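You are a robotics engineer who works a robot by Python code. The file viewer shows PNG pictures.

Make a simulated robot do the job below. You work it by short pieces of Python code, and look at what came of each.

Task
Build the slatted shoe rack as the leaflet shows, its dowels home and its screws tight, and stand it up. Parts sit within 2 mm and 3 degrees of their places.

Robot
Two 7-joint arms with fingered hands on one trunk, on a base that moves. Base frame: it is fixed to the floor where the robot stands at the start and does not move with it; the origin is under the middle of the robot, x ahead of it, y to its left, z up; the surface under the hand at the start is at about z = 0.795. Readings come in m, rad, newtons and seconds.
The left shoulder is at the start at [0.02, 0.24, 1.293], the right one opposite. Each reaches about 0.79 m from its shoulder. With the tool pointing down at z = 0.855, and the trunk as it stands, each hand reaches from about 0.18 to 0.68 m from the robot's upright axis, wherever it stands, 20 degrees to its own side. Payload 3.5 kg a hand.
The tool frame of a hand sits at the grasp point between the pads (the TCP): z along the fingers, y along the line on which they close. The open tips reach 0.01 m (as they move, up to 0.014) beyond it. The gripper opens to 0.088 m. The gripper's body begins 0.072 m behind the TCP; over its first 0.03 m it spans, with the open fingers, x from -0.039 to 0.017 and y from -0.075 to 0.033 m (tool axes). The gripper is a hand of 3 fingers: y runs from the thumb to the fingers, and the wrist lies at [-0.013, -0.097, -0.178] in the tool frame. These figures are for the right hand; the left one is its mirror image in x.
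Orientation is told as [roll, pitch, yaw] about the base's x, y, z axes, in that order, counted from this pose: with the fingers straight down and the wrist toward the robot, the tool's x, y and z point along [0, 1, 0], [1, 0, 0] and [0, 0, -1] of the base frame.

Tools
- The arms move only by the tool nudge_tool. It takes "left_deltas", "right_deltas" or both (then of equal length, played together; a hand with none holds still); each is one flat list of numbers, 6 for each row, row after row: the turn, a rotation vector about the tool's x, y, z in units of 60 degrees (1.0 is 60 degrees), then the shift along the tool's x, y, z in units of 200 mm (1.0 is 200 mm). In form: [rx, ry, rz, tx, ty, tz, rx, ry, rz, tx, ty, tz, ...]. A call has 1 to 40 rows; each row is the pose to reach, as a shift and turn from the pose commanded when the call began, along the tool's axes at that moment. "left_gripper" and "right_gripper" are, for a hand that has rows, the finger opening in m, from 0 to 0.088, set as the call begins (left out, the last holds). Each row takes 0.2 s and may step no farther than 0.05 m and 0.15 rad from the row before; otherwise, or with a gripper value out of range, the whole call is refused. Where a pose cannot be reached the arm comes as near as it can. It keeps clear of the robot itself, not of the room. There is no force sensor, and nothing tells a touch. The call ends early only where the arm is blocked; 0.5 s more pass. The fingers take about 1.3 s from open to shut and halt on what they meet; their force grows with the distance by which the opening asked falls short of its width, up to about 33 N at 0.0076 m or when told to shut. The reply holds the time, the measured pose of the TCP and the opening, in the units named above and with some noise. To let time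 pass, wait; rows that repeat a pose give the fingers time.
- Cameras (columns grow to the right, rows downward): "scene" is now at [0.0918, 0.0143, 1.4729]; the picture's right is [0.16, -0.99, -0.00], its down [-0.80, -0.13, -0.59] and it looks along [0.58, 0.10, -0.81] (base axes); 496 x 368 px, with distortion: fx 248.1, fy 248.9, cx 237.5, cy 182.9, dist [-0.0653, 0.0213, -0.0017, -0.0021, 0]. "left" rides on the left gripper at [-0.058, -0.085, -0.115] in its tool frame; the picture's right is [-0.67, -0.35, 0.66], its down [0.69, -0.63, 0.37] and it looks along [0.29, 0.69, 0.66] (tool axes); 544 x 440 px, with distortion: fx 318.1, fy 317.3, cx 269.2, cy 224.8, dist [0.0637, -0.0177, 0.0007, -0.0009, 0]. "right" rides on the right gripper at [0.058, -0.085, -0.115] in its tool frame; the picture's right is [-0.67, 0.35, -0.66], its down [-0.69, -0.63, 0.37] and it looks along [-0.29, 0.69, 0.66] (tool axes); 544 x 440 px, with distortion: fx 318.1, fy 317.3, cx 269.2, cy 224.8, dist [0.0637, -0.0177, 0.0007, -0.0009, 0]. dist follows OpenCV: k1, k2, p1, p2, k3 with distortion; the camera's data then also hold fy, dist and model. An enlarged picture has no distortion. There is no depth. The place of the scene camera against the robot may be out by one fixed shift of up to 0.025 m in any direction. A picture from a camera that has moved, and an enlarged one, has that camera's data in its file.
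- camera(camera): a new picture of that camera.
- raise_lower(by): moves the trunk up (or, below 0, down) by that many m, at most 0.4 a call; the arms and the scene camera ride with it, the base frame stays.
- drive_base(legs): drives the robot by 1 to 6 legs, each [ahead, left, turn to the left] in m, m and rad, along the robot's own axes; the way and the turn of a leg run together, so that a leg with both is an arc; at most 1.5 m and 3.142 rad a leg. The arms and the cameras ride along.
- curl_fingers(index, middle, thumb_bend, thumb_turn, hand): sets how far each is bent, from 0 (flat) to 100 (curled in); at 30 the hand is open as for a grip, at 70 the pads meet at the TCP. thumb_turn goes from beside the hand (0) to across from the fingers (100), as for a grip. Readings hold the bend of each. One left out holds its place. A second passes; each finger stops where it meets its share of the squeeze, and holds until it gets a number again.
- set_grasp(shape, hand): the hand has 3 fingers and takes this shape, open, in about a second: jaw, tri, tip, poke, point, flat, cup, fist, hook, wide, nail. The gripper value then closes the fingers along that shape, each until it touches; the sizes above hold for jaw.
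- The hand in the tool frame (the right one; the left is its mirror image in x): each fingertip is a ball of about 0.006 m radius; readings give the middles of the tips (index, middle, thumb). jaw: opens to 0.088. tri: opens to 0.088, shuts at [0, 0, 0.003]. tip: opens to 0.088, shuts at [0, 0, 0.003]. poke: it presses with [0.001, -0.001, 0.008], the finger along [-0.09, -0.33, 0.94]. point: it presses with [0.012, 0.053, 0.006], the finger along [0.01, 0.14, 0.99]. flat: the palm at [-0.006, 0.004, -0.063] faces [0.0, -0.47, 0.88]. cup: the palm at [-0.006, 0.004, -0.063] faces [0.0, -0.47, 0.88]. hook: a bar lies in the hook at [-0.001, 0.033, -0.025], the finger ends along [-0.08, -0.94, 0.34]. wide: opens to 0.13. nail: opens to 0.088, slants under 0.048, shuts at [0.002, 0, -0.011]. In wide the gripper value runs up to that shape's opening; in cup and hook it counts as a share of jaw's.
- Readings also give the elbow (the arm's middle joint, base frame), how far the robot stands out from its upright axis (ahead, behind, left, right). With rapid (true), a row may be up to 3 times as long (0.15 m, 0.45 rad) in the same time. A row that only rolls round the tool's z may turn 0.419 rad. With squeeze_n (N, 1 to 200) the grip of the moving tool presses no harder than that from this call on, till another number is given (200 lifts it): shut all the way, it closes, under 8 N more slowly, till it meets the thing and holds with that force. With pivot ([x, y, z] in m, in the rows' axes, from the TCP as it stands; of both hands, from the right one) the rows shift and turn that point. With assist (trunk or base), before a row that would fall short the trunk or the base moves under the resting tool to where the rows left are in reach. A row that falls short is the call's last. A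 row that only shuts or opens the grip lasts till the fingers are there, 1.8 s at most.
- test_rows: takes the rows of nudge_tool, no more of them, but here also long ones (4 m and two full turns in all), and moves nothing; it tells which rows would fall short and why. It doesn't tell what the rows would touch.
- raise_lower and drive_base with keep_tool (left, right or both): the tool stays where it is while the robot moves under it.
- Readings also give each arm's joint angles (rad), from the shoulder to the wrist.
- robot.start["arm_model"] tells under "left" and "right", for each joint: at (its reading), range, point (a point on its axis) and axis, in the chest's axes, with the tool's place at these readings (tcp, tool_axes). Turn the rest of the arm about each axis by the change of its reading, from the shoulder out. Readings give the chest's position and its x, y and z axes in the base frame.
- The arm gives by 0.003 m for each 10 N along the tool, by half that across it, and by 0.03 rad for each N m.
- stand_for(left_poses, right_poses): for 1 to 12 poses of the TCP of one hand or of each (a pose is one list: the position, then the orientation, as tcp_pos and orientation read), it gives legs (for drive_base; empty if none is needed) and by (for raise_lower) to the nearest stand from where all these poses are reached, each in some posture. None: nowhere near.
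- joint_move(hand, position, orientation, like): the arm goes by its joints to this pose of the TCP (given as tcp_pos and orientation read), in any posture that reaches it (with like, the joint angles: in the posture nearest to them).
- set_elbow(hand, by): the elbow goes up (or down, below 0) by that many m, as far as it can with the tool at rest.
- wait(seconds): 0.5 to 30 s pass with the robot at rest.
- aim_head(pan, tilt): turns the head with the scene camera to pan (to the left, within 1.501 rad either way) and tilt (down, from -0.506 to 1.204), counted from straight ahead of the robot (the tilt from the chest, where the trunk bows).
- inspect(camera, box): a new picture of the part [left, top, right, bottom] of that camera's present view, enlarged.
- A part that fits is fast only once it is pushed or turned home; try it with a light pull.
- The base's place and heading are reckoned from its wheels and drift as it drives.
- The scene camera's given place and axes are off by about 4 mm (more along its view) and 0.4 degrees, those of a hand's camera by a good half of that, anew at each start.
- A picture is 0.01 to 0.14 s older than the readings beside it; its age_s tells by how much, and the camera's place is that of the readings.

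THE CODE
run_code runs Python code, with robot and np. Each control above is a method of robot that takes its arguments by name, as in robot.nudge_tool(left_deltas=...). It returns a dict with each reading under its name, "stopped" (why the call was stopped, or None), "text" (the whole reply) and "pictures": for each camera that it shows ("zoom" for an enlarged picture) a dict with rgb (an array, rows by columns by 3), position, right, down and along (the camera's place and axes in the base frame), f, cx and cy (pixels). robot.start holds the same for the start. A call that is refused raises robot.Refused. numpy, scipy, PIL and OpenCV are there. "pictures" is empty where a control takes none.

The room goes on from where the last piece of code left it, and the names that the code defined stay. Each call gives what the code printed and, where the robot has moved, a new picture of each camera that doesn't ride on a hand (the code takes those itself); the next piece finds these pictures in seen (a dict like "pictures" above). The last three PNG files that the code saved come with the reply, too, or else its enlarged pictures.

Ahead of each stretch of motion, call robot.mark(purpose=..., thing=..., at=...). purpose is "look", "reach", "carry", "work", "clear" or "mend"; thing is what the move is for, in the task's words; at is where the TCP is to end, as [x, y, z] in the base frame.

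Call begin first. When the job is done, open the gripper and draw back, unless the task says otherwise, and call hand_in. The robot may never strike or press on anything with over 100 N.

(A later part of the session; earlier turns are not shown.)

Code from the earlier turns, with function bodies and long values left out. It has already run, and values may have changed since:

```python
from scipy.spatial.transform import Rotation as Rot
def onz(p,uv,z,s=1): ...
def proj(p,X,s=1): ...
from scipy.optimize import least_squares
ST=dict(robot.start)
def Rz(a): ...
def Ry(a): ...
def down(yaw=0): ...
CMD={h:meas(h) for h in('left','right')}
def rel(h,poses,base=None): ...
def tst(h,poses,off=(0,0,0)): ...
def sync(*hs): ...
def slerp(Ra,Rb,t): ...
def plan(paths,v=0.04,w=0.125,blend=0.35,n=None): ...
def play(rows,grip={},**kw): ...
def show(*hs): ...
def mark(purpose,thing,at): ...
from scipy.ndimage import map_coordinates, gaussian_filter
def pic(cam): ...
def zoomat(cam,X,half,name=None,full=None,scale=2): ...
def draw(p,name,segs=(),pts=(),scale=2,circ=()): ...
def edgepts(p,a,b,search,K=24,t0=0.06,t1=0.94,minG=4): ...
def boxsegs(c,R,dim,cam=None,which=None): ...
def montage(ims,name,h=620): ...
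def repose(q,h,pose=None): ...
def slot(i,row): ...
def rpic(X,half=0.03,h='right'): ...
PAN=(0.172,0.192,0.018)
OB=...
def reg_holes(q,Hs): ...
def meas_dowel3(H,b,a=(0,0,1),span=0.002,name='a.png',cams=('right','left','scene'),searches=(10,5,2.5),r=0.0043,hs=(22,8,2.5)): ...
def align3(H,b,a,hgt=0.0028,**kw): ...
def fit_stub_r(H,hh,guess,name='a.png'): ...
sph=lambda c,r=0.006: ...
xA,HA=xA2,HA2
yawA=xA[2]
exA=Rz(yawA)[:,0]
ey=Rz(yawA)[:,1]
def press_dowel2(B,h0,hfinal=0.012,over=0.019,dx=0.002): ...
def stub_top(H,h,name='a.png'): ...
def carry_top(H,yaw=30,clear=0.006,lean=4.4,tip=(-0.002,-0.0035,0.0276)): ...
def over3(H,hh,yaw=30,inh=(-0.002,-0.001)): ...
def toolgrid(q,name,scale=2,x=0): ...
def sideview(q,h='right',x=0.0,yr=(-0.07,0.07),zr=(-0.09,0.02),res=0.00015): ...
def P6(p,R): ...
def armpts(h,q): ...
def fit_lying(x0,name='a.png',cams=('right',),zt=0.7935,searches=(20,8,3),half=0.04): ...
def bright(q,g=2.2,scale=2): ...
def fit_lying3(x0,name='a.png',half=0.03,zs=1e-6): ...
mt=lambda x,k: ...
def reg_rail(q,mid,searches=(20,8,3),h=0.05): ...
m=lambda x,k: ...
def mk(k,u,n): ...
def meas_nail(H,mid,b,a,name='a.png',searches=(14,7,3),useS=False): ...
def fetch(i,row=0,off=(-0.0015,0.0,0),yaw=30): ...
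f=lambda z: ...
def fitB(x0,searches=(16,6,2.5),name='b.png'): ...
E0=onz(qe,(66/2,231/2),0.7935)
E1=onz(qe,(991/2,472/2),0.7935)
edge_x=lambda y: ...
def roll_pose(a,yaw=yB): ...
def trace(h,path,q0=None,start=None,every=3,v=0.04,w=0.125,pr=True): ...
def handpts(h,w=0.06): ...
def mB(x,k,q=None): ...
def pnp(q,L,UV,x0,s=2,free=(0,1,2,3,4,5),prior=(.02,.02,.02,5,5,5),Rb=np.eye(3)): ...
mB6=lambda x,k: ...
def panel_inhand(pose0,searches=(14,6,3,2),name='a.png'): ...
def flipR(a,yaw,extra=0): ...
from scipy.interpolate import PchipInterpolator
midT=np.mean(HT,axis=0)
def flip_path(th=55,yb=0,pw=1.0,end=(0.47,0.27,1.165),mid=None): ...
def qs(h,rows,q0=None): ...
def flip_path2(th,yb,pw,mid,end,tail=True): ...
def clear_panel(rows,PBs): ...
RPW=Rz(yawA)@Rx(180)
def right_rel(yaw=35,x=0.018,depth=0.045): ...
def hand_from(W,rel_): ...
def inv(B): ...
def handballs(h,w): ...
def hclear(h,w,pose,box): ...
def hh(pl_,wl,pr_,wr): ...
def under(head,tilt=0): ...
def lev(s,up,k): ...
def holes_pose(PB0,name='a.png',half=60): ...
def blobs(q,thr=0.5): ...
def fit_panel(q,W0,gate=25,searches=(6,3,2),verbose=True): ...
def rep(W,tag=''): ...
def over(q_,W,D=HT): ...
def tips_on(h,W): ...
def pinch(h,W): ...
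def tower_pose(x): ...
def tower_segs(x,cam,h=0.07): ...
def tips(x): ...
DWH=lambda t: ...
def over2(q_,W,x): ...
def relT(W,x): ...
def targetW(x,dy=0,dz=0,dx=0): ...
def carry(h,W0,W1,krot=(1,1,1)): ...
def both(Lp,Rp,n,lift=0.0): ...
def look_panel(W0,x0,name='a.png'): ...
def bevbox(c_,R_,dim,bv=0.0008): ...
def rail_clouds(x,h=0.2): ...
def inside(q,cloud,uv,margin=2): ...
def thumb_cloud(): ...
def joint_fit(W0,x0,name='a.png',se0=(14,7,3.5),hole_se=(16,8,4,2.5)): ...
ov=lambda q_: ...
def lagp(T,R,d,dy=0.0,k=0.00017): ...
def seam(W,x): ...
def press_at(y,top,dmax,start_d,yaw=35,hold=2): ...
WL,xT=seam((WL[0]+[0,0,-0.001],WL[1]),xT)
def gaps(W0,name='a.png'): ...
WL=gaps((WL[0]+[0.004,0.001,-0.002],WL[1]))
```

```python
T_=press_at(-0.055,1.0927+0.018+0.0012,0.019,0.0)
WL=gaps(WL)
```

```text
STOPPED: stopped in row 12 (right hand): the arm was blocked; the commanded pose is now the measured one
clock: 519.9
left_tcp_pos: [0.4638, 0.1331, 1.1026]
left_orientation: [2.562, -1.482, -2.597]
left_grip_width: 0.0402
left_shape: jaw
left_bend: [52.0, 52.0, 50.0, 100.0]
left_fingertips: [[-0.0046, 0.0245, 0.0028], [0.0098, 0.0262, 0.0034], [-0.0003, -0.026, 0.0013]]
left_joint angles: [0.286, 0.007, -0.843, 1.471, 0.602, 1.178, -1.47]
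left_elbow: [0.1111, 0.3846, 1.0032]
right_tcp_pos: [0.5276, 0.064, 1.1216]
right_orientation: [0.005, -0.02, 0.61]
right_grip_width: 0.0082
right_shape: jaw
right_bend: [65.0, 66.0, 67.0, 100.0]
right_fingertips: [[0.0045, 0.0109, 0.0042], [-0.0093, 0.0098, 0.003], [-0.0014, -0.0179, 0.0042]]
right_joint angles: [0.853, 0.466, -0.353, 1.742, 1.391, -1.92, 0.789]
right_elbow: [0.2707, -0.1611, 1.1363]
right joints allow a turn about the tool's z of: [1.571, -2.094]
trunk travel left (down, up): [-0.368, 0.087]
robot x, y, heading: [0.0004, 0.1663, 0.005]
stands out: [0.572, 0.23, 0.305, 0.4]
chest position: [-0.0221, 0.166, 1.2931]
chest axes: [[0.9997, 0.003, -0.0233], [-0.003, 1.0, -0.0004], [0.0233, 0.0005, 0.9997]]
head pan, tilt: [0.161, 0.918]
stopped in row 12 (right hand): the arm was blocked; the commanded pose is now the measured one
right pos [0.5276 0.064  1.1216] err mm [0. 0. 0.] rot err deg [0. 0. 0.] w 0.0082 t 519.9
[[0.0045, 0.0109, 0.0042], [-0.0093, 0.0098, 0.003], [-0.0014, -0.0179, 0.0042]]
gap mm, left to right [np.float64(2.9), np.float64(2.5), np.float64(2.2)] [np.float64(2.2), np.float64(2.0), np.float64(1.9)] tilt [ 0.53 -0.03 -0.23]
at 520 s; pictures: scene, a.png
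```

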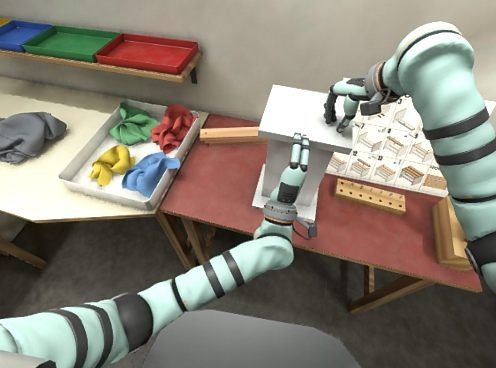

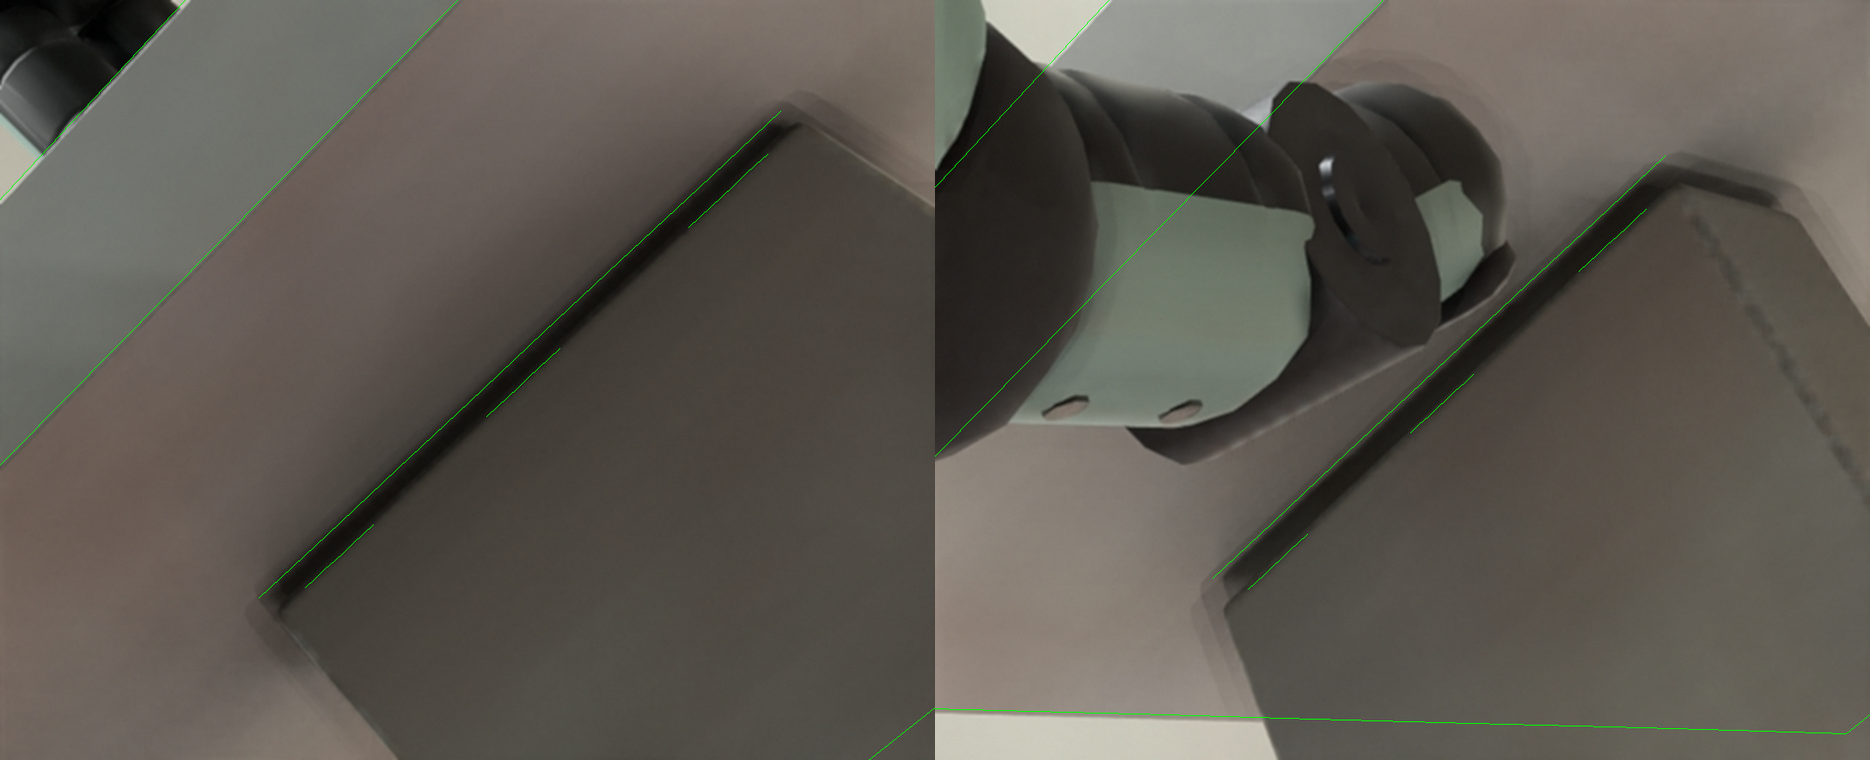

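```python
sync('left')
T_=press_at(0.055,1.0927+0.018+0.0010+0.0045,0.018,0.0)
WL=gaps(WL)
```

```text
STOPPED: stopped in row 12 (right hand): the arm was blocked; the commanded pose is now the measured one
clock: 522.9
left_tcp_pos: [0.4645, 0.1324, 1.1011]
left_orientation: [2.548, -1.482, -2.584]
left_grip_width: 0.0402
left_shape: jaw
left_bend: [52.0, 52.0, 50.0, 100.0]
left_fingertips: [[-0.0046, 0.0245, 0.0028], [0.0098, 0.0262, 0.0034], [-0.0003, -0.026, 0.0013]]
left_joint angles: [0.286, 0.007, -0.843, 1.471, 0.602, 1.178, -1.47]
left_elbow: [0.1111, 0.3846, 1.0032]
right_tcp_pos: [0.5405, 0.1722, 1.1208]
right_orientation: [-0.001, -0.009, 0.616]
right_grip_width: 0.0074
right_shape: jaw
right_bend: [66.0, 67.0, 67.0, 97.0]
right_fingertips: [[0.0048, 0.0099, 0.0045], [-0.0093, 0.0098, 0.003], [0.0069, -0.012, 0.0029]]
right_joint angles: [1.019, 0.25, -0.494, 1.531, 1.223, -1.859, 0.864]
right_elbow: [0.2961, -0.084, 1.1567]
right joints allow a turn about the tool's z of: [1.396, -1.571]
trunk travel left (down, up): [-0.368, 0.087]
robot x, y, heading: [0.0004, 0.1664, 0.005]
stands out: [0.585, 0.23, 0.305, 0.319]
chest position: [-0.0197, 0.1652, 1.2918]
chest axes: [[0.9997, 0.0031, -0.0246], [-0.0031, 1.0, 0.0001], [0.0246, 0.0, 0.9997]]
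head pan, tilt: [0.161, 0.918]
stopped in row 12 (right hand): the arm was blocked; the commanded pose is now the measured one
right pos [0.5405 0.1722 1.1208] err mm [0. 0. 0.] rot err deg [0. 0. 0.] w 0.0074 t 522.9
[[0.0048, 0.0099, 0.0045], [-0.0093, 0.0098, 0.003], [0.0069, -0.012, 0.0029]]
gap mm, left to right [np.float64(1.7), np.float64(1.7), np.float64(1.7)] [np.float64(1.9), np.float64(1.9), np.float64(1.9)] tilt [-0.27 -0.02  0.07]
at 523 s; pictures: scene, a.png
```

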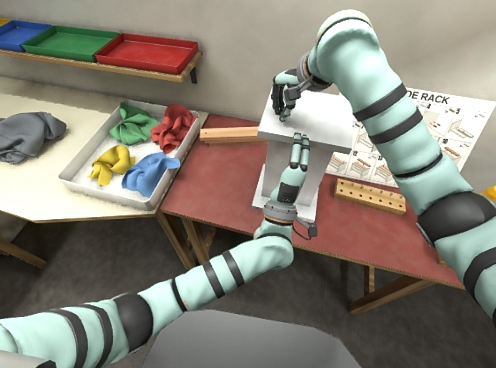

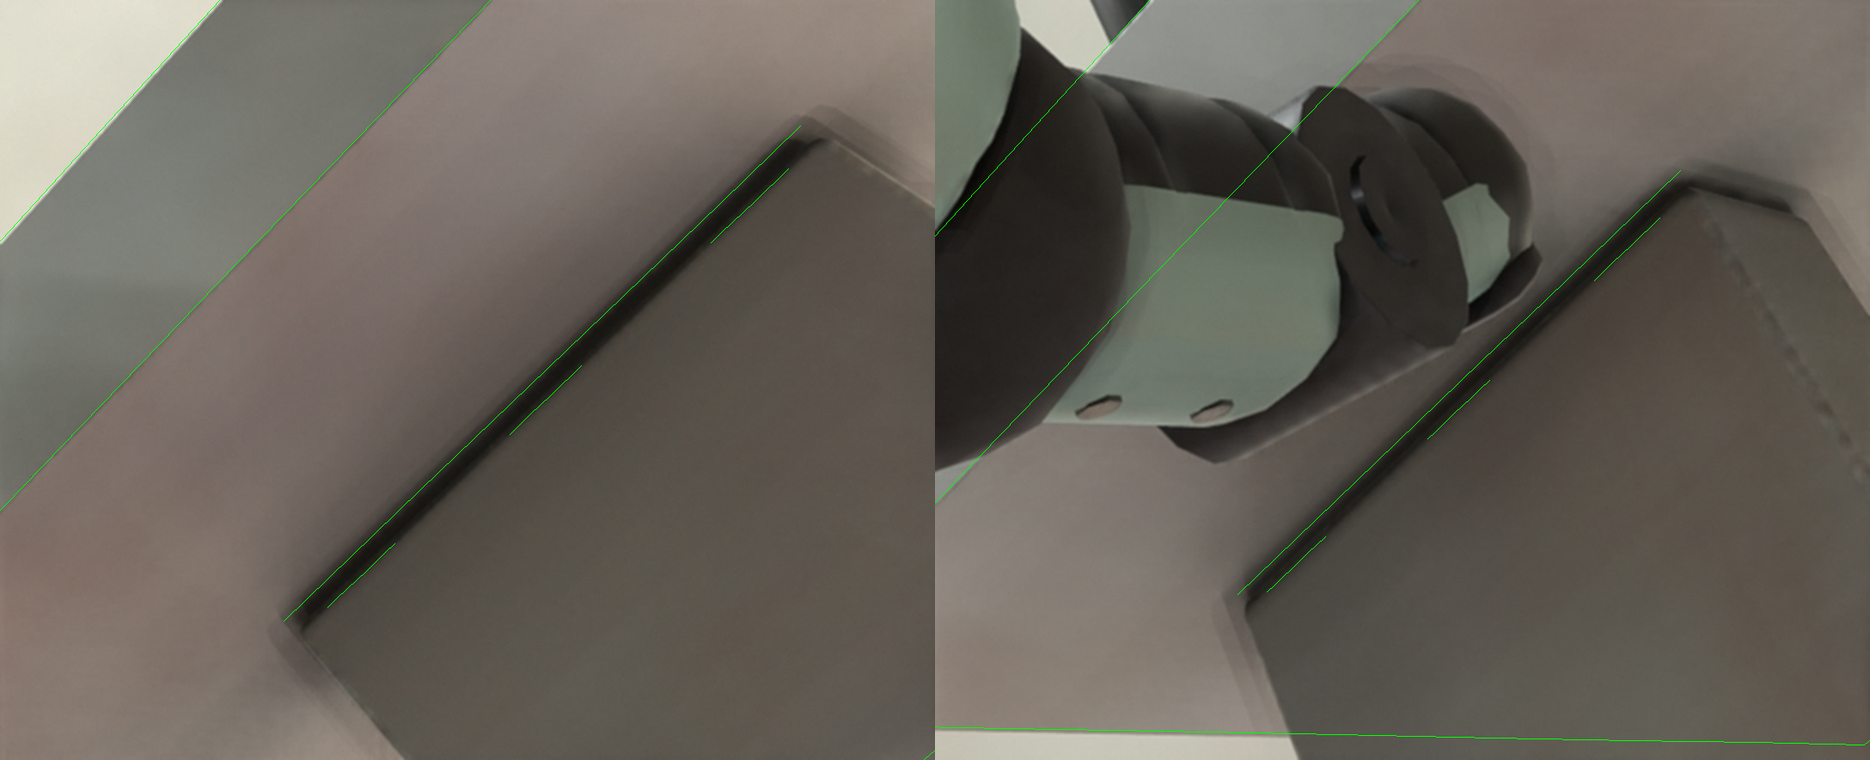

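```python
sync('left')
def press_slow(y,zt,ds,yaw=35):
    T0,R0_=CMD['right']; R=down(yaw); T=midT+ey*(y-0.001); T[2]=zt
    up=[(T0+[0,0,0.007],R0_)]; keep=CMD['right']; CMD['right']=up[-1]
    mid=plan({'right':[(np.r_[(T0[:2]+T[:2])/2,zt+0.015],slerp(R0_,R,0.5)),(T+[0,0,0.004],R)]})['right']; CMD['right']=keep
    mark('work','second side panel',T); play({'right':up+mid+[lagp(T,R,d,k=0.00014) for d in ds]}); show('right'); print(ST['right_fingertips'],ST['chest position']); return T
T_=press_slow(-0.055,1.1195,(0.002,0.006,0.010,0.013,0.015,0.0165,0.0175,0.018))
WL=gaps(WL)
```

```text
right pos [0.5191 0.0619 1.1202] err mm [-7.1 -0.5 18.7] rot err deg [ 0.36 -0.72 -0.22] w 0.0068 t 526.2
[[0.005, 0.0088, 0.0034], [-0.0093, 0.0091, 0.0027], [0.0001, -0.0087, 0.0018]] [-0.0283, 0.1669, 1.2931]
gap mm, left to right [np.float64(8.6), np.float64(-2.4), np.float64(2.3)] [np.float64(-2.0), np.float64(-3.0), np.float64(-3.0)] tilt [ 2.65  2.29 -2.85]
at 526 s; pictures: scene, a.png
```

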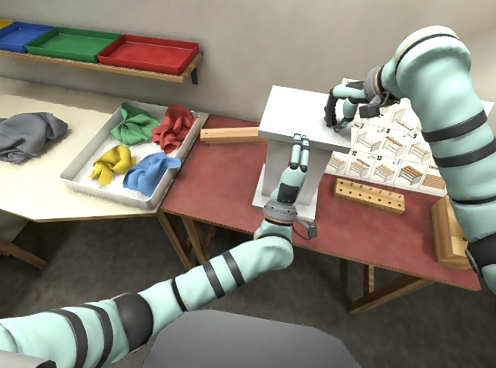

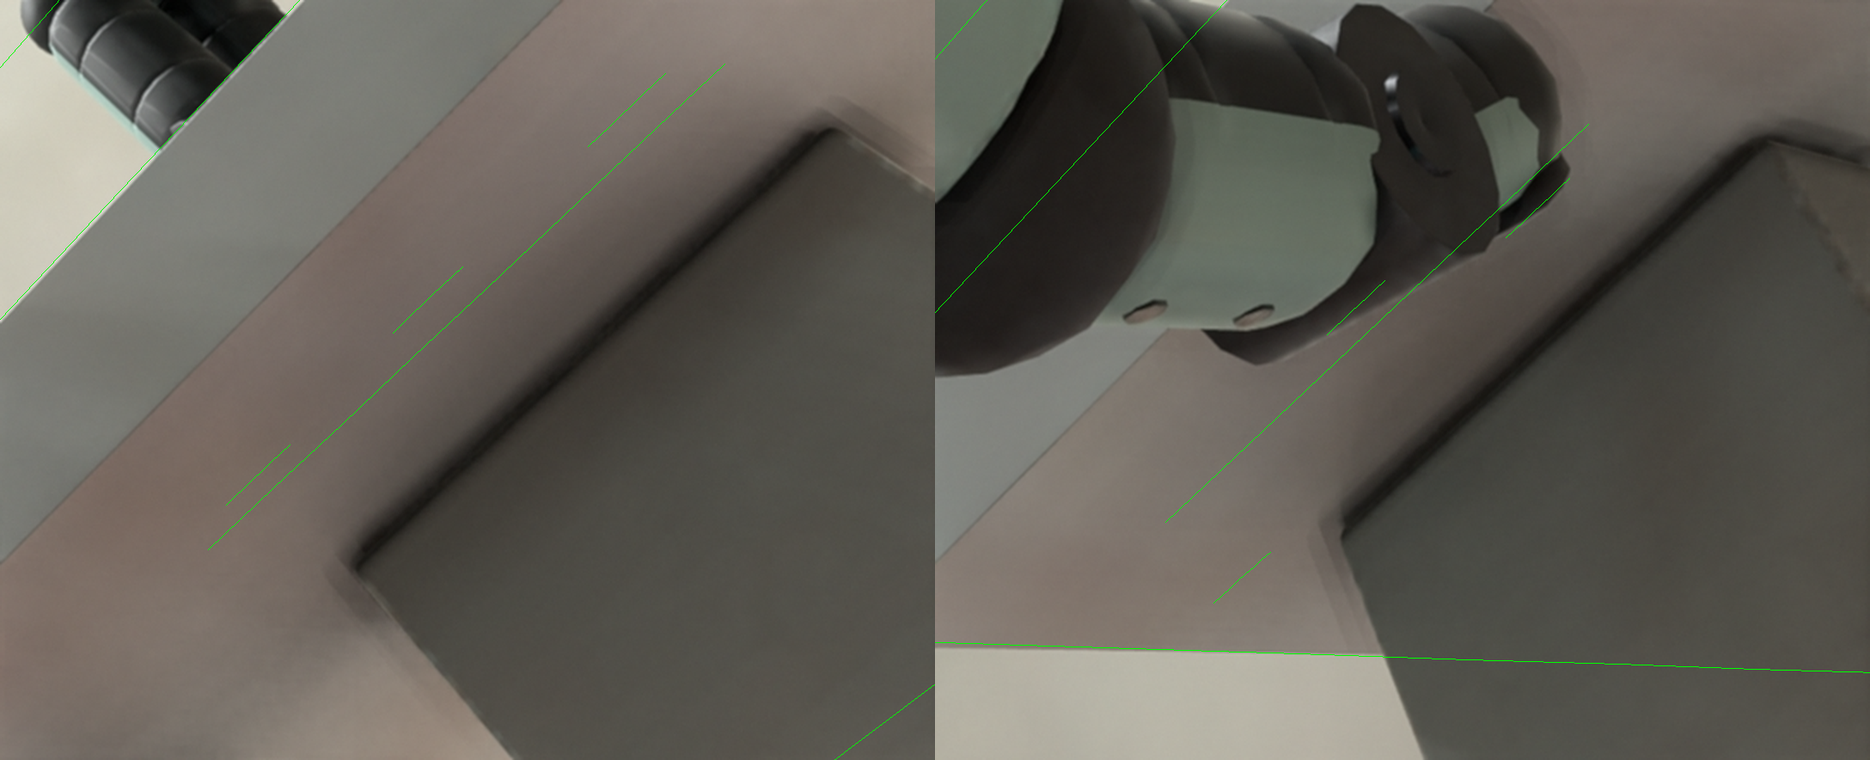

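```python
keep=CMD['left']; sync('left')
Wn=targetW(np.array([0.001,0.0033,0.0005,0]),0,-0.010)
WL=gaps(Wn); CMD['left']=keep; print(WL[0]-Wn[0])
```

```text
gap mm, left to right [np.float64(1.8), np.float64(1.7), np.float64(1.6)] [np.float64(1.5), np.float64(1.4), np.float64(1.4)] tilt [ 0.17 -0.01  0.01]
[-0.0009  0.0007  0.0012]
at 526 s; pictures: a.png
```

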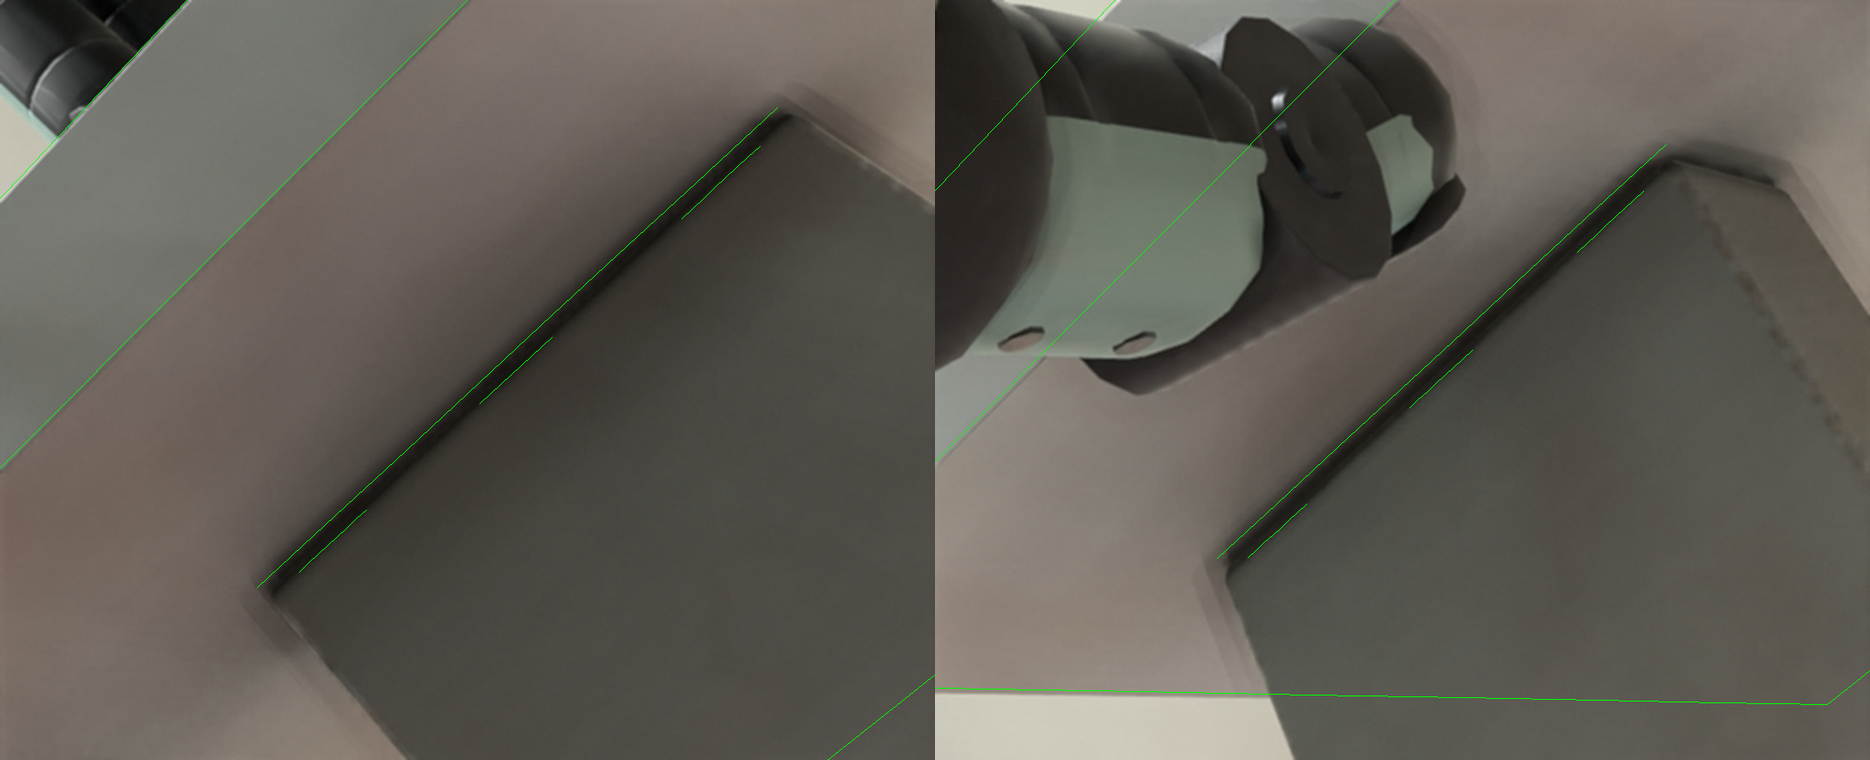

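```python
T0,R0_=CMD['right']
unl=[lagp(T_,R0_,d,k=0.00014) for d in (0.013,0.007,0.001,-0.006)]
keep=CMD['right']; CMD['right']=unl[-1]; T=midT+ey*0.047; T[2]=1.1197
mid=plan({'right':[(np.r_[(T_[:2]+T[:2])/2,1.135],R0_),(T+[0,0,0.004],R0_)]})['right']; CMD['right']=keep
mark('work','second side panel',T)
play({'right':unl+mid+[lagp(T,R0_,d,k=0.00018) for d in (0.002,0.006,0.010,0.013,0.015,0.0165,0.0175,0.018,0.0183)]}); show('right'); T_=T
keep=CMD['left']; sync('left'); WL=gaps(WL); CMD['left']=keep
```

```text
right pos [0.5294 0.1658 1.1194] err mm [-8.2  1.  18. ] rot err deg [ 0.23 -0.54 -0.05] w 0.0092 t 530.0
gap mm, left to right [np.float64(1.4), np.float64(1.4), np.float64(1.4)] [np.float64(1.4), np.float64(1.3), np.float64(1.3)] tilt [-0.03  0.05 -0.09]
at 530 s; pictures: scene, a.png
```

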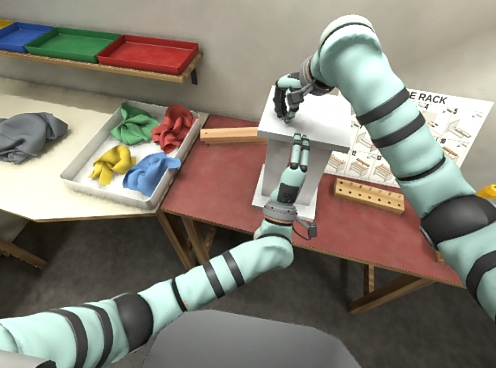

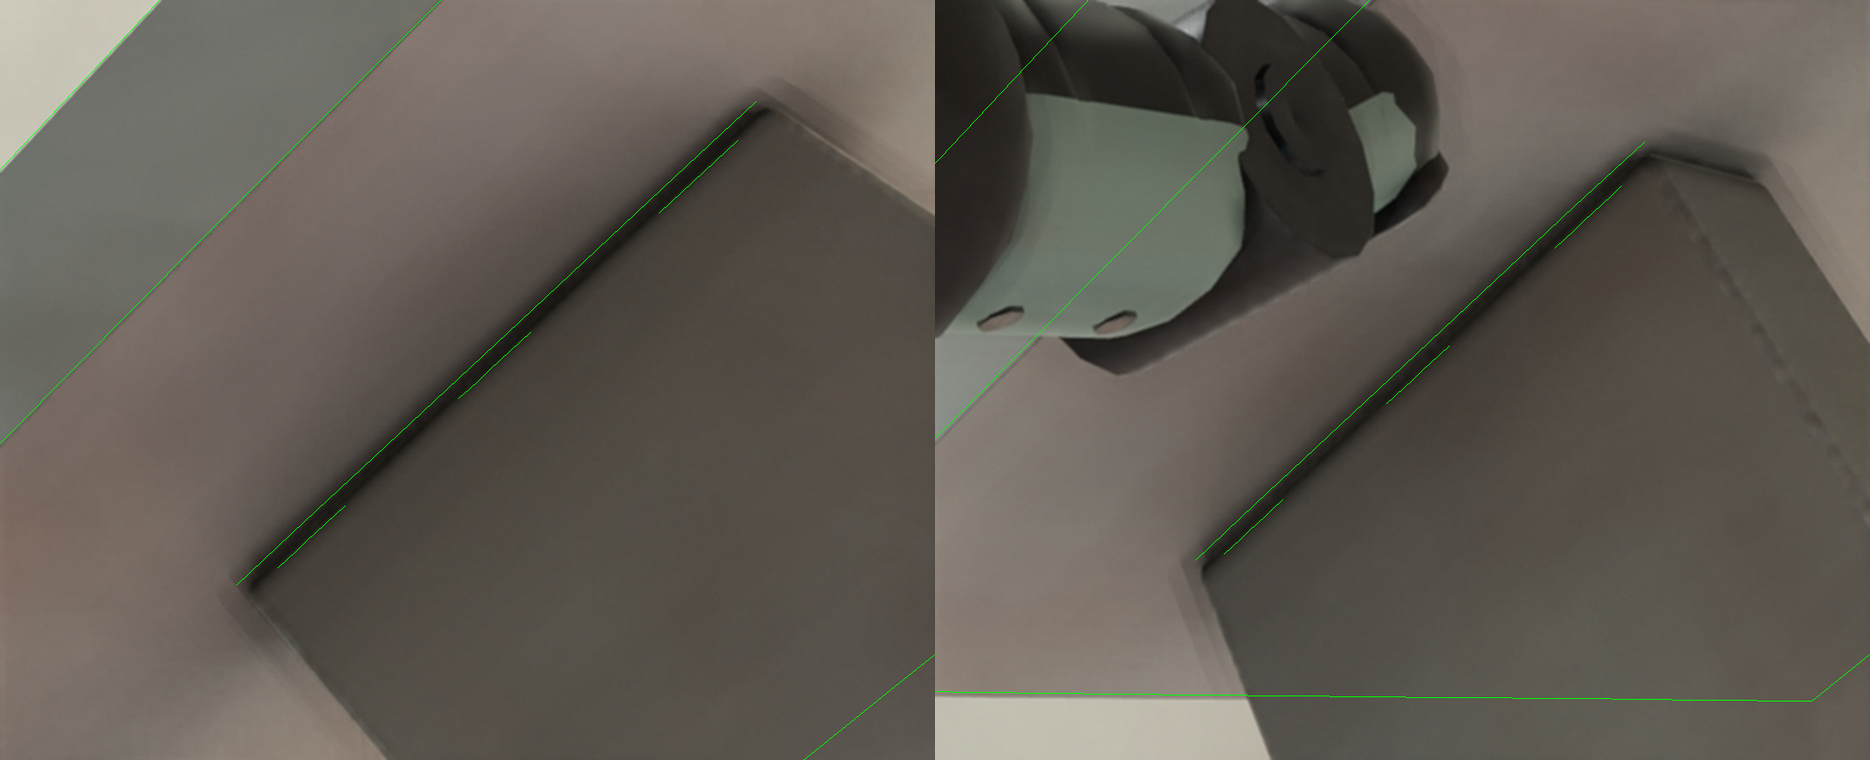

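```python
z1=zoomat('scene',[0.62,0.42,0.82],0.26,'a.png'); z2=zoomat('scene',[0.58,-0.08,0.81],0.17,'b.png')
print(OB['block'],OB['stand'],OB['table'],E0,E1); print([slot(i,1) for i in range(7)])
```

```text
(array([ 0.585, -0.145,  0.815]), array([[ 0.9848,  0.1736,  0.    ],
       [-0.1736,  0.9848, -0.    ],
       [-0.    ,  0.    ,  1.    ]]), (0.065, 0.215, 0.043)) (array([ 0.47, -0.39,  0.93]), array([[ 0.9848,  0.1736,  0.    ],
       [-0.1736,  0.9848, -0.    ],
       [-0.    ,  0.    ,  1.    ]]), (0.2, 0.11, 0.28)) (array([0.6 , 0.  , 0.69]), array([[ 0.9945,  0.1045,  0.    ],
       [-0.1045,  0.9945, -0.    ],
       [-0.    ,  0.    ,  1.    ]]), (0.5, 1.0, 0.207)) [0.4385 0.4998 0.7935] [0.4014 0.167  0.7935]
[array([ 0.6156, -0.058 ,  0.8362]), array([ 0.6104, -0.0875,  0.8362]), array([ 0.6052, -0.1171,  0.8362]), array([ 0.6001, -0.1466,  0.8362]), array([ 0.5949, -0.1762,  0.8362]), array([ 0.5898, -0.2057,  0.8362]), array([ 0.5846, -0.2353,  0.8362])]
at 530 s; pictures: a.png, b.png
```

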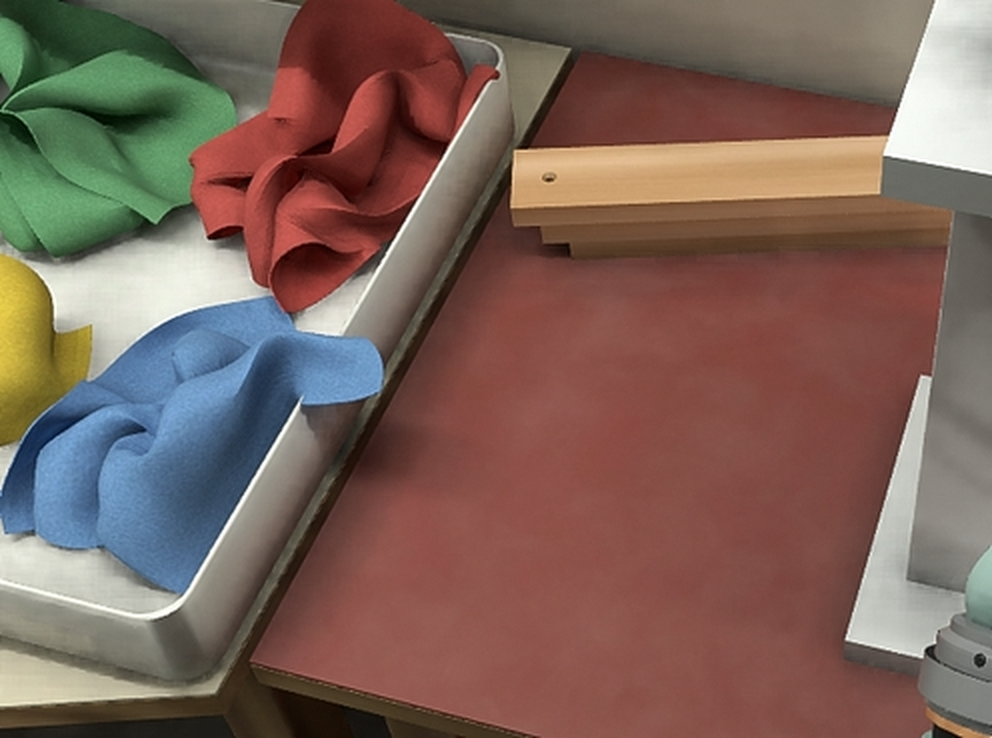

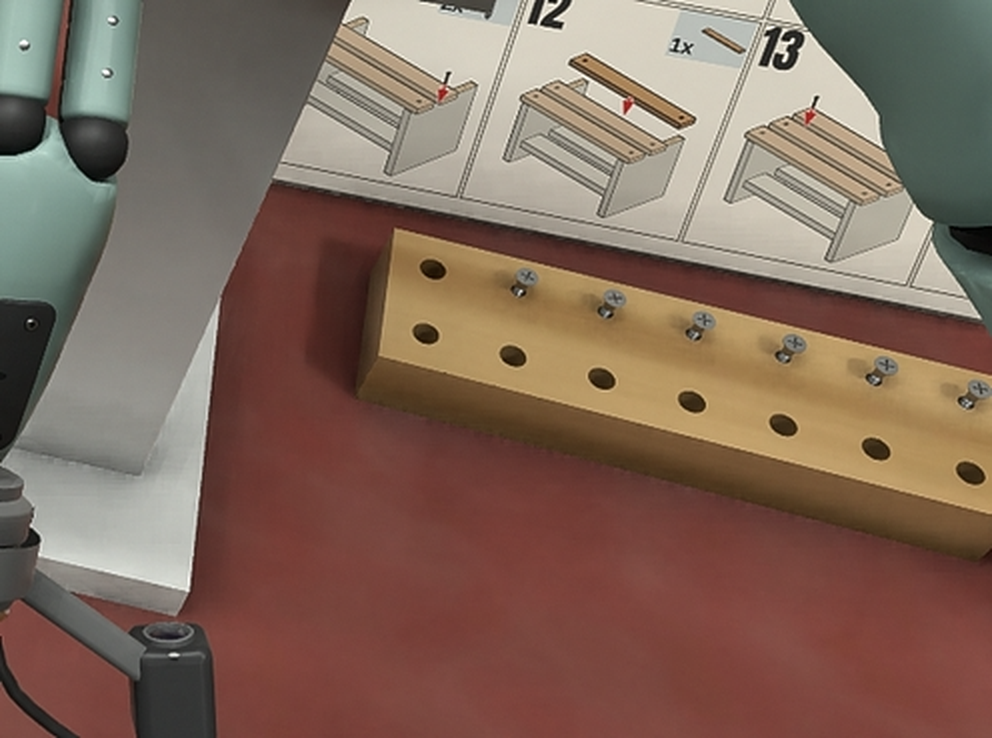

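```python
RT=Rz(-6.4); uv=lambda X:np.round(RT.T@np.array(X),3); XY=lambda u,v,z=0:RT@np.array([u,v,z])
for n_,q_,px,z_ in [('block far-left',z2,(394,229),0.822),('block near-left',z2,(379,357),0.822),('block near-left foot',z2,(357,398),0.7945),('table fl',z1,(252,663),0.7945),('table bl',z1,(578,52),0.7945),('bin corner foot',z1,(205,675),0.79),('bin rim corner',z1,(178,608),0.86),('bin rim far',z1,(500,60),0.86),('blue tip',z1,(383,385),0.86),('blue tip2',z1,(380,342),0.86),('slat low left',z1,(572,257),0.7945),('slat low',z1,(945,247),0.7945),('slat top near-left',z1,(512,210),0.831),('slat top far-left',z1,(515,151),0.831),('leaflet foot',z2,(275,184),0.7945),('A near-right',z2,(190,589),0.8115)]:
    X=onz(q_,px,z_,2); print(n_,np.round(X,3),uv(X))
print('A',uv(np.r_[xA[:2],0]),'leaflet end',uv([0.667,0.014,0]))
```

```text
block far-left [ 0.629 -0.047  0.822] [0.63  0.023 0.822]
block near-left [ 0.569 -0.038  0.822] [0.569 0.026 0.822]
block near-left foot [ 0.569 -0.038  0.795] [0.57  0.025 0.795]
table fl [0.439 0.5   0.794] [0.38  0.545 0.794]
table bl [0.914 0.451 0.794] [0.858 0.55  0.794]
bin corner foot [0.431 0.522 0.79 ] [0.37  0.566 0.79 ]
bin rim corner [0.426 0.512 0.86 ] [0.366 0.556 0.86 ]
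bin rim far [0.819 0.469 0.86 ] [0.761 0.557 0.86 ]
blue tip [0.567 0.461 0.86 ] [0.512 0.521 0.86 ]
blue tip2 [0.594 0.471 0.86 ] [0.538 0.534 0.86 ]
slat low left [0.731 0.411 0.794] [0.681 0.49  0.794]
slat low [0.775 0.197 0.794] [0.748 0.283 0.794]
slat top near-left [0.727 0.441 0.831] [0.673 0.519 0.831]
slat top far-left [0.775 0.452 0.831] [0.72  0.536 0.831]
leaflet foot [ 0.667 -0.013  0.794] [0.664 0.062 0.794]
A near-right [0.469 0.028 0.812] [0.463 0.08  0.812]
A [0.549 0.177 0.   ] leaflet end [0.661 0.088 0.   ]
at 530 s; pictures: none, as the robot has not moved
```

```python
c0=np.r_[xA[:2],0.0]; zB=1.1017
c1=XY(0.505,0.437); yaw1=-6.4+90
GL=np.array([0.048,0.058,0]); GR=np.array([-0.060,-0.046,0])
def carry_pose(s):
    """tower centre and yaw along the way"""
    P=PchipInterpolator([0,0.25,0.6,0.85,1],[c0,XY(0.522,0.235),XY(0.508,0.335),XY(0.505,0.405),c1])(s)
    k=float(PchipInterpolator([0,0.15,0.3,0.6,0.85,1],[0,0.03,0.16,0.62,0.94,1])(s)); return P,yawA+(yaw1-yawA)*k,k
HLh=(-61,-8); HRh=(-18,50)
def hands_at(s,lift):
    P,yw,k=carry_pose(s); out={}
    for h,G,Hd in(('left',GL,HLh),('right',GR,HRh)):
        R=under(Hd[0]+(Hd[1]-Hd[0])*k,0); out[h]=(P+Rz(yw)@G+[0,0,zB+lift]-R[:,2]*0.003,R)
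    return out
Ss=np.linspace(0,1,9); HS=[hands_at(s,0.012) for s in Ss]
hinge=c1+XY(0,-0.086,0.7935); uax=XY(1,0)
def tip_pose(th,pose,H=hinge):
    Q=Rot.from_rotvec(uax*np.radians(th)).as_matrix(); return H+Q@(pose[0]-H),Q@pose[1]
TP=[tip_pose(t,hands_at(1,0)['left']) for t in np.linspace(0,90,7)]
print([np.round(p[0],3) for p in TP])
for off in[(0,0,0),(0,0,-0.06),(0,0,-0.1)]:
    print(off,'L',tst('left',[(np.array([0.45,0.25,1.1]),under(-30))]+[h['left'] for h in HS]+TP,off)[:140]); print(off,'R',tst('right',[(np.array([0.42,0.08,1.17]),slerp(CMD['right'][1],HS[0]['right'][1],0.6))]+[h['right'] for h in HS],off)[:140])
print([hh(h['left'],0.018,h['right'],0.018) for h in HS])
```

```text
[array([0.495, 0.433, 1.102]), array([0.486, 0.349, 1.126]), array([0.476, 0.262, 1.127]), array([0.467, 0.177, 1.106]), array([0.458, 0.101, 1.064]), array([0.451, 0.038, 1.003]), array([ 0.446, -0.007,  0.928])]
(0, 0, 0) L every row is in reach
(0, 0, 0) R right hand would fall short: row 2, 3, 4, 5, 6, 7, 8, 9, 10 (row 2: the arm would meet the other arm; short by 0.033 m and 0.244 rad; the la
(0, 0, -0.06) L every row is in reach
(0, 0, -0.06) R right hand would fall short: row 2, 3, 4, 5, 6, 7, 8, 9, 10 (row 2: the arm would meet the other arm; short by 0.013 m and 0.087 rad; the la
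(0, 0, -0.1) L left hand would fall short: row 15, 16 (row 15: the arm would meet the other arm; short by 0.07 m and 0.209 rad; another posture of the arm 
(0, 0, -0.1) R right hand would fall short: row 1, 6, 7, 8, 9, 10 (row 1: joint 4 at its end (1 is at the shoulder); short by 0.007 m and 0.035 rad; the la
[85, 85, 88, 93, 100, 107, 113, 116, 118]
at 530 s; pictures: scene
```

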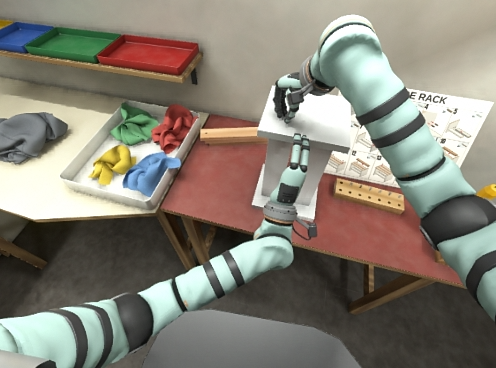

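```python
def tst2(L_,R_,off=(0,0,0)):
    o=np.array(off); return robot.test_rows(left_deltas=rel('left',[(p-o,R) for p,R in L_]),right_deltas=rel('right',[(p-o,R) for p,R in R_]))['text'].split('\nleft fingertips')[0][:400]
def pre_(pose,d): return pose[0]-pose[1][:,2]*d,pose[1]
H0=hands_at(0,0)
Lpath=[(np.array([0.45,0.25,1.1]),under(-30)),pre_(H0['left'],0.07),H0['left']]+[h['left'] for h in HS]
Rpath=[(np.array([0.50,0.10,1.16]),down(25)),(np.array([0.44,0.085,1.14]),slerp(down(25),H0['right'][1],0.7)),H0['right']]+[h['right'] for h in HS]
for off in[(0,0,0),(0,0,-0.05)]: print(tst2(Lpath,Rpath,off))
keep=dict(CMD)
q,rows=trace('right',Rpath,every=4); print('---'); q,rows=trace('left',Lpath+TP,every=4)
```

```text
right hand would fall short: row 10, 11, 12 (row 10: joint 7 at its end (1 is at the shoulder); short by 0.005 m and 0.035 rad; the last pose is in reach with the trunk moved by -0.15 m; with assist the robot looks for a place from which the rows are in reach)
right hand would fall short: row 11, 12 (row 11: joint 7 at its end (1 is at the shoulder); short by 0.025 m and 0.087 rad; the last pose is in reach with the trunk moved by -0.1 m; with assist the robot looks for a place from which the rows are in reach)
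0 [0.532 0.156 1.11 ] [ 0.98  0.28 -0.5   1.54  1.21 -1.84  0.86] elbow [ 0.29 -0.1   1.15] 
4 [0.487 0.097 1.156] [ 0.83  0.42 -0.49  2.04  1.08 -2.05  1.25] elbow [ 0.26 -0.15  1.13] 
8 [0.461 0.09  1.147] [ 0.63  0.48 -0.77  2.27  0.26 -1.82  1.39] elbow [ 0.21 -0.17  1.08] 
12 [0.452 0.084 1.133] [ 0.54  0.49 -1.07  2.11 -0.55 -1.74  1.76] elbow [ 0.18 -0.18  1.06] 
16 [0.492 0.09  1.114] [ 0.58  0.31 -1.1   1.57 -1.01 -1.84  2.24] elbow [ 0.19 -0.13  1.05] 
20 [0.513 0.168 1.114] [ 0.75  0.38 -1.26  1.51 -1.06 -1.55  2.48] elbow [ 0.23 -0.13  1.09] 
24 [0.564 0.247 1.114] [ 0.91  0.26 -1.23  1.07 -1.54 -1.16  3.  ] elbow [ 0.27 -0.09  1.12] ERR 0.030
25 [0.578 0.278 1.114] [ 1.03  0.16 -1.32  0.83 -1.57 -1.22  3.  ] elbow [ 0.28 -0.05  1.14] ERR 0.108
26 [0.585 0.301 1.114] [ 1.09  0.06 -1.38  0.63 -1.57 -1.27  3.  ] elbow [ 0.28 -0.01  1.15] ERR 0.156
27 [0.588 0.311 1.114] [ 1.12  0.   -1.4   0.53 -1.57 -1.29  3.  ] elbow [0.28 0.01 1.15] ERR 0.180
max joint step 0.32
---
0 [0.463 0.142 1.101] [ 0.3   0.06 -0.84  1.48  0.64  1.15 -1.41] elbow [0.11 0.4  1.01] 
4 [0.464 0.238 1.1  ] [ 0.39  0.63 -0.94  1.73  0.82  1.02 -0.82] elbow [0.14 0.56 1.06] 
8 [0.579 0.227 1.102] [ 0.94  0.51 -1.27  0.85  0.43  1.44  0.06] elbow [0.27 0.49 1.14] 
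10 [0.617 0.172 1.113] [ 1.11  0.12 -1.35  0.16  0.36  1.66  0.22] elbow [0.29 0.36 1.16] ERR 0.003
11 [0.6   0.209 1.114] [ 1.12 -0.4  -1.53  0.03  0.16  2.57  0.67] elbow [0.22 0.22 1.15] ERR 0.549
12 [0.585 0.246 1.114] [ 1.1  -0.4  -1.51  0.03  0.18  2.66  0.75] elbow [0.21 0.22 1.15] ERR 0.601
13 [0.569 0.282 1.114] [ 1.1  -0.4  -1.47  0.03  0.23  2.7   0.86] elbow [0.21 0.22 1.15] ERR 0.659
14 [0.553 0.311 1.114] [ 1.11 -0.4  -1.42  0.03  0.3   2.7   0.97] elbow [0.22 0.22 1.15] ERR 0.714
15 [0.537 0.337 1.114] [ 1.14 -0.4  -1.37  0.03  0.36  2.68  1.09] elbow [0.22 0.22 1.16] ERR 0.772
16 [0.521 0.36  1.114] [ 1.18 -0.4  -1.34  0.03  0.43  2.65  1.23] elbow [0.22 0.22 1.17] ERR 0.836
17 [0.508 0.382 1.114] [ 1.22 -0.4  -1.31  0.03  0.48  2.62  1.39] elbow [0.23 0.22 1.18] ERR 0.905
18 [0.497 0.409 1.114] [ 2.97 -0.4  -0.5   0.03  1.41  1.65  3.  ] elbow [0.03 0.13 1.48] ERR 1.050
19 [0.494 0.424 1.104] [ 2.97 -0.4  -0.48  0.03  1.43  1.45  3.  ] elbow [0.03 0.13 1.48] ERR 1.086
20 [0.49  0.385 1.115] [ 2.97 -0.4  -0.48  0.03  1.45  1.32  3.  ] elbow [0.03 0.13 1.48] ERR 1.080
21 [0.486 0.346 1.124] [ 2.97 -0.4  -0.48  0.03  1.45  1.22  3.  ] elbow [0.03 0.13 1.48] ERR 1.069
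22 [0.481 0.307 1.127] [ 2.97 -0.4  -0.49  0.03  1.45  1.16  3.  ] elbow [0.03 0.13 1.48] ERR 1.058
23 [0.477 0.267 1.126] [ 2.97 -0.4  -0.5   0.03  1.44  1.12  3.  ] elbow [0.03 0.13 1.48] ERR 1.048
24 [0.472 0.227 1.119] [ 2.97 -0.4  -0.51  0.03  1.44  1.09  3.  ] elbow [0.03 0.13 1.48] ERR 1.041
25 [0.468 0.189 1.108] [ 2.97 -0.4  -0.52  0.03  1.44  1.07  3.  ] elbow [0.03 0.13 1.48] ERR 1.037
26 [0.464 0.152 1.092] [ 2.97 -0.4  -0.54  0.03  1.44  1.06  3.  ] elbow [0.03 0.13 1.48] ERR 1.040
27 [0.46  0.117 1.072] [ 2.97 -0.4  -0.55  0.03  1.44  1.05  3.  ] elbow [0.03 0.13 1.48] ERR 1.047
28 [0.456 0.085 1.048] [ 2.97 -0.4  -0.57  0.03  1.43  1.04  3.  ] elbow [0.03 0.13 1.48] ERR 1.062
29 [0.453 0.056 1.02 ] [ 2.97 -0.4  -0.59  0.03  1.42  1.04  3.  ] elbow [0.03 0.13 1.48] ERR 1.082
30 [0.45  0.031 0.989] [ 2.97 -0.4  -0.62  0.03  1.41  1.05  3.  ] elbow [0.03 0.13 1.48] ERR 1.109
31 [0.448 0.011 0.957] [ 2.97 -0.4  -0.65  0.03  1.4   1.05  3.  ] elbow [0.03 0.13 1.48] ERR 1.138
32 [ 0.447 -0.001  0.937] [ 2.97 -0.4  -0.68  0.03  1.4   1.06  3.  ] elbow [0.03 0.13 1.48] ERR 1.159
33 [ 0.446 -0.007  0.928] [ 2.97 -0.4  -0.71  0.03  1.39  1.06  3.  ] elbow [0.03 0.13 1.48] ERR 1.171
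max joint step 1.75
at 530 s; pictures: scene
```

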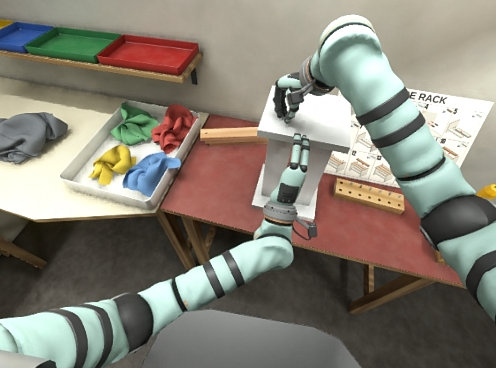

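```python
GR=np.array([-0.062,-0.047,0]); HRh=(-5,52)
def hands_at(s,lift):
    P,yw,k=carry_pose(s); out={}
    for h,G,Hd in(('left',GL,HLh),('right',GR,HRh)):
        hd=Hd[0]+(Hd[1]-Hd[0])*k; R=under(hd,0) if h=='left' else roll_pose(0,hd); out[h]=(P+Rz(yw)@G+[0,0,zB+lift]-R[:,2]*0.003,R)
    return out
HS=[hands_at(s,0.012) for s in Ss]; H0=hands_at(0,0)
Lpath=[(np.array([0.455,0.16,1.1]),under(-10)),(np.array([0.45,0.25,1.1]),under(-30)),(np.array([0.53,0.26,1.1]),under(-50)),pre_(H0['left'],0.07),H0['left']]+[h['left'] for h in HS]
Rpath=[(np.array([0.525,0.16,1.15]),down(35)),(np.array([0.48,0.08,1.17]),Ry(-25)@down(70)),(np.array([0.435,0.075,1.15]),Ry(-55)@down(115)),pre_(H0['right'],0.055),H0['right']]+[h['right'] for h in HS]
for off in[(0,0,0),(0,0,-0.07)]: print(tst2(Lpath,Rpath,off))
st0=ST; ST=dict(ST); ST['chest position']=list(np.array(st0['chest position'])+[0.007,0,-0.07])
q,rows=trace('right',Rpath,every=4); print('---'); q,rows=trace('left',Lpath+TP,every=4); ST=st0
print([hh(h['left'],0.018,h['right'],0.018) for h in HS])
```

```text
every row is in reach
every row is in reach
0 [0.534 0.164 1.114] [ 1.13  0.28 -0.44  1.54  1.39 -2.02  0.97] elbow [ 0.32 -0.08  1.12] 
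4 [0.503 0.12  1.16 ] [ 1.07  0.4  -0.35  1.81  1.55 -2.09  0.72] elbow [ 0.31 -0.13  1.12] 
8 [0.474 0.082 1.166] [ 0.94  0.48 -0.24  2.02  1.66 -2.06  0.25] elbow [ 0.29 -0.16  1.09] 
12 [0.45  0.077 1.157] [ 0.87  0.5  -0.26  2.17  1.7  -2.12 -0.13] elbow [ 0.28 -0.17  1.08] 
16 [0.437 0.076 1.142] [ 0.88  0.53 -0.39  2.27  1.69 -2.24 -0.38] elbow [ 0.28 -0.18  1.08] 
20 [0.438 0.077 1.123] [ 0.97  0.56 -0.66  2.3   1.6  -2.45 -0.45] elbow [ 0.29 -0.17  1.1 ] 
24 [0.442 0.079 1.104] [ 1.02  0.55 -0.96  2.29  1.45 -2.67 -0.54] elbow [ 0.29 -0.16  1.11] 
28 [0.491 0.14  1.114] [ 1.08  0.49 -0.95  2.09  1.11 -2.17 -1.12] elbow [ 0.31 -0.14  1.12] 
32 [0.547 0.215 1.114] [ 1.16  0.53 -0.95  1.81  1.03 -1.37 -1.94] elbow [ 0.31 -0.15  1.14] 
36 [0.589 0.309 1.114] [ 1.3   0.32 -0.98  1.32  1.25 -1.02 -2.54] elbow [ 0.33 -0.07  1.17] 
max joint step 0.29
---
0 [0.462 0.139 1.101] [ 0.26  0.   -0.77  1.72  0.82  0.91 -1.57] elbow [0.11 0.38 0.94] 
4 [0.456 0.24  1.1  ] [ 0.3   0.62 -0.75  2.    1.06  0.74 -0.97] elbow [0.12 0.56 0.98] 
8 [0.565 0.241 1.101] [ 0.88  0.74 -1.13  1.3   0.58  1.13  0.03] elbow [0.26 0.55 1.09] 
12 [0.593 0.225 1.114] [ 0.96  0.66 -1.13  1.17  0.57  1.13  0.09] elbow [0.28 0.53 1.1 ] 
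16 [0.531 0.345 1.114] [ 0.46  0.9  -0.74  1.77  0.98  0.87 -0.54] elbow [0.16 0.62 1.06] 
20 [0.493 0.414 1.107] [ 0.16  0.84 -0.5   1.98  1.15  0.87 -1.06] elbow [0.08 0.62 1.02] 
24 [0.476 0.259 1.125] [ 0.27  0.56 -0.6   2.11  1.54  0.46 -1.92] elbow [0.12 0.55 0.98] 
28 [0.46  0.114 1.07 ] [ 0.5   0.38 -0.95  1.96  1.91  0.59 -2.82] elbow [0.18 0.48 0.98] 
32 [0.448 0.011 0.957] [ 0.94  0.21 -1.52  1.56  1.97  1.03 -3.  ] elbow [0.27 0.4  1.04] 
34 [ 0.446 -0.007  0.928] [ 1.02  0.13 -1.65  1.44  2.03  1.09 -3.  ] elbow [0.28 0.37 1.06] 
max joint step 0.29
[131, 131, 130, 130, 130, 129, 129, 129, 130]
at 530 s; pictures: scene
```

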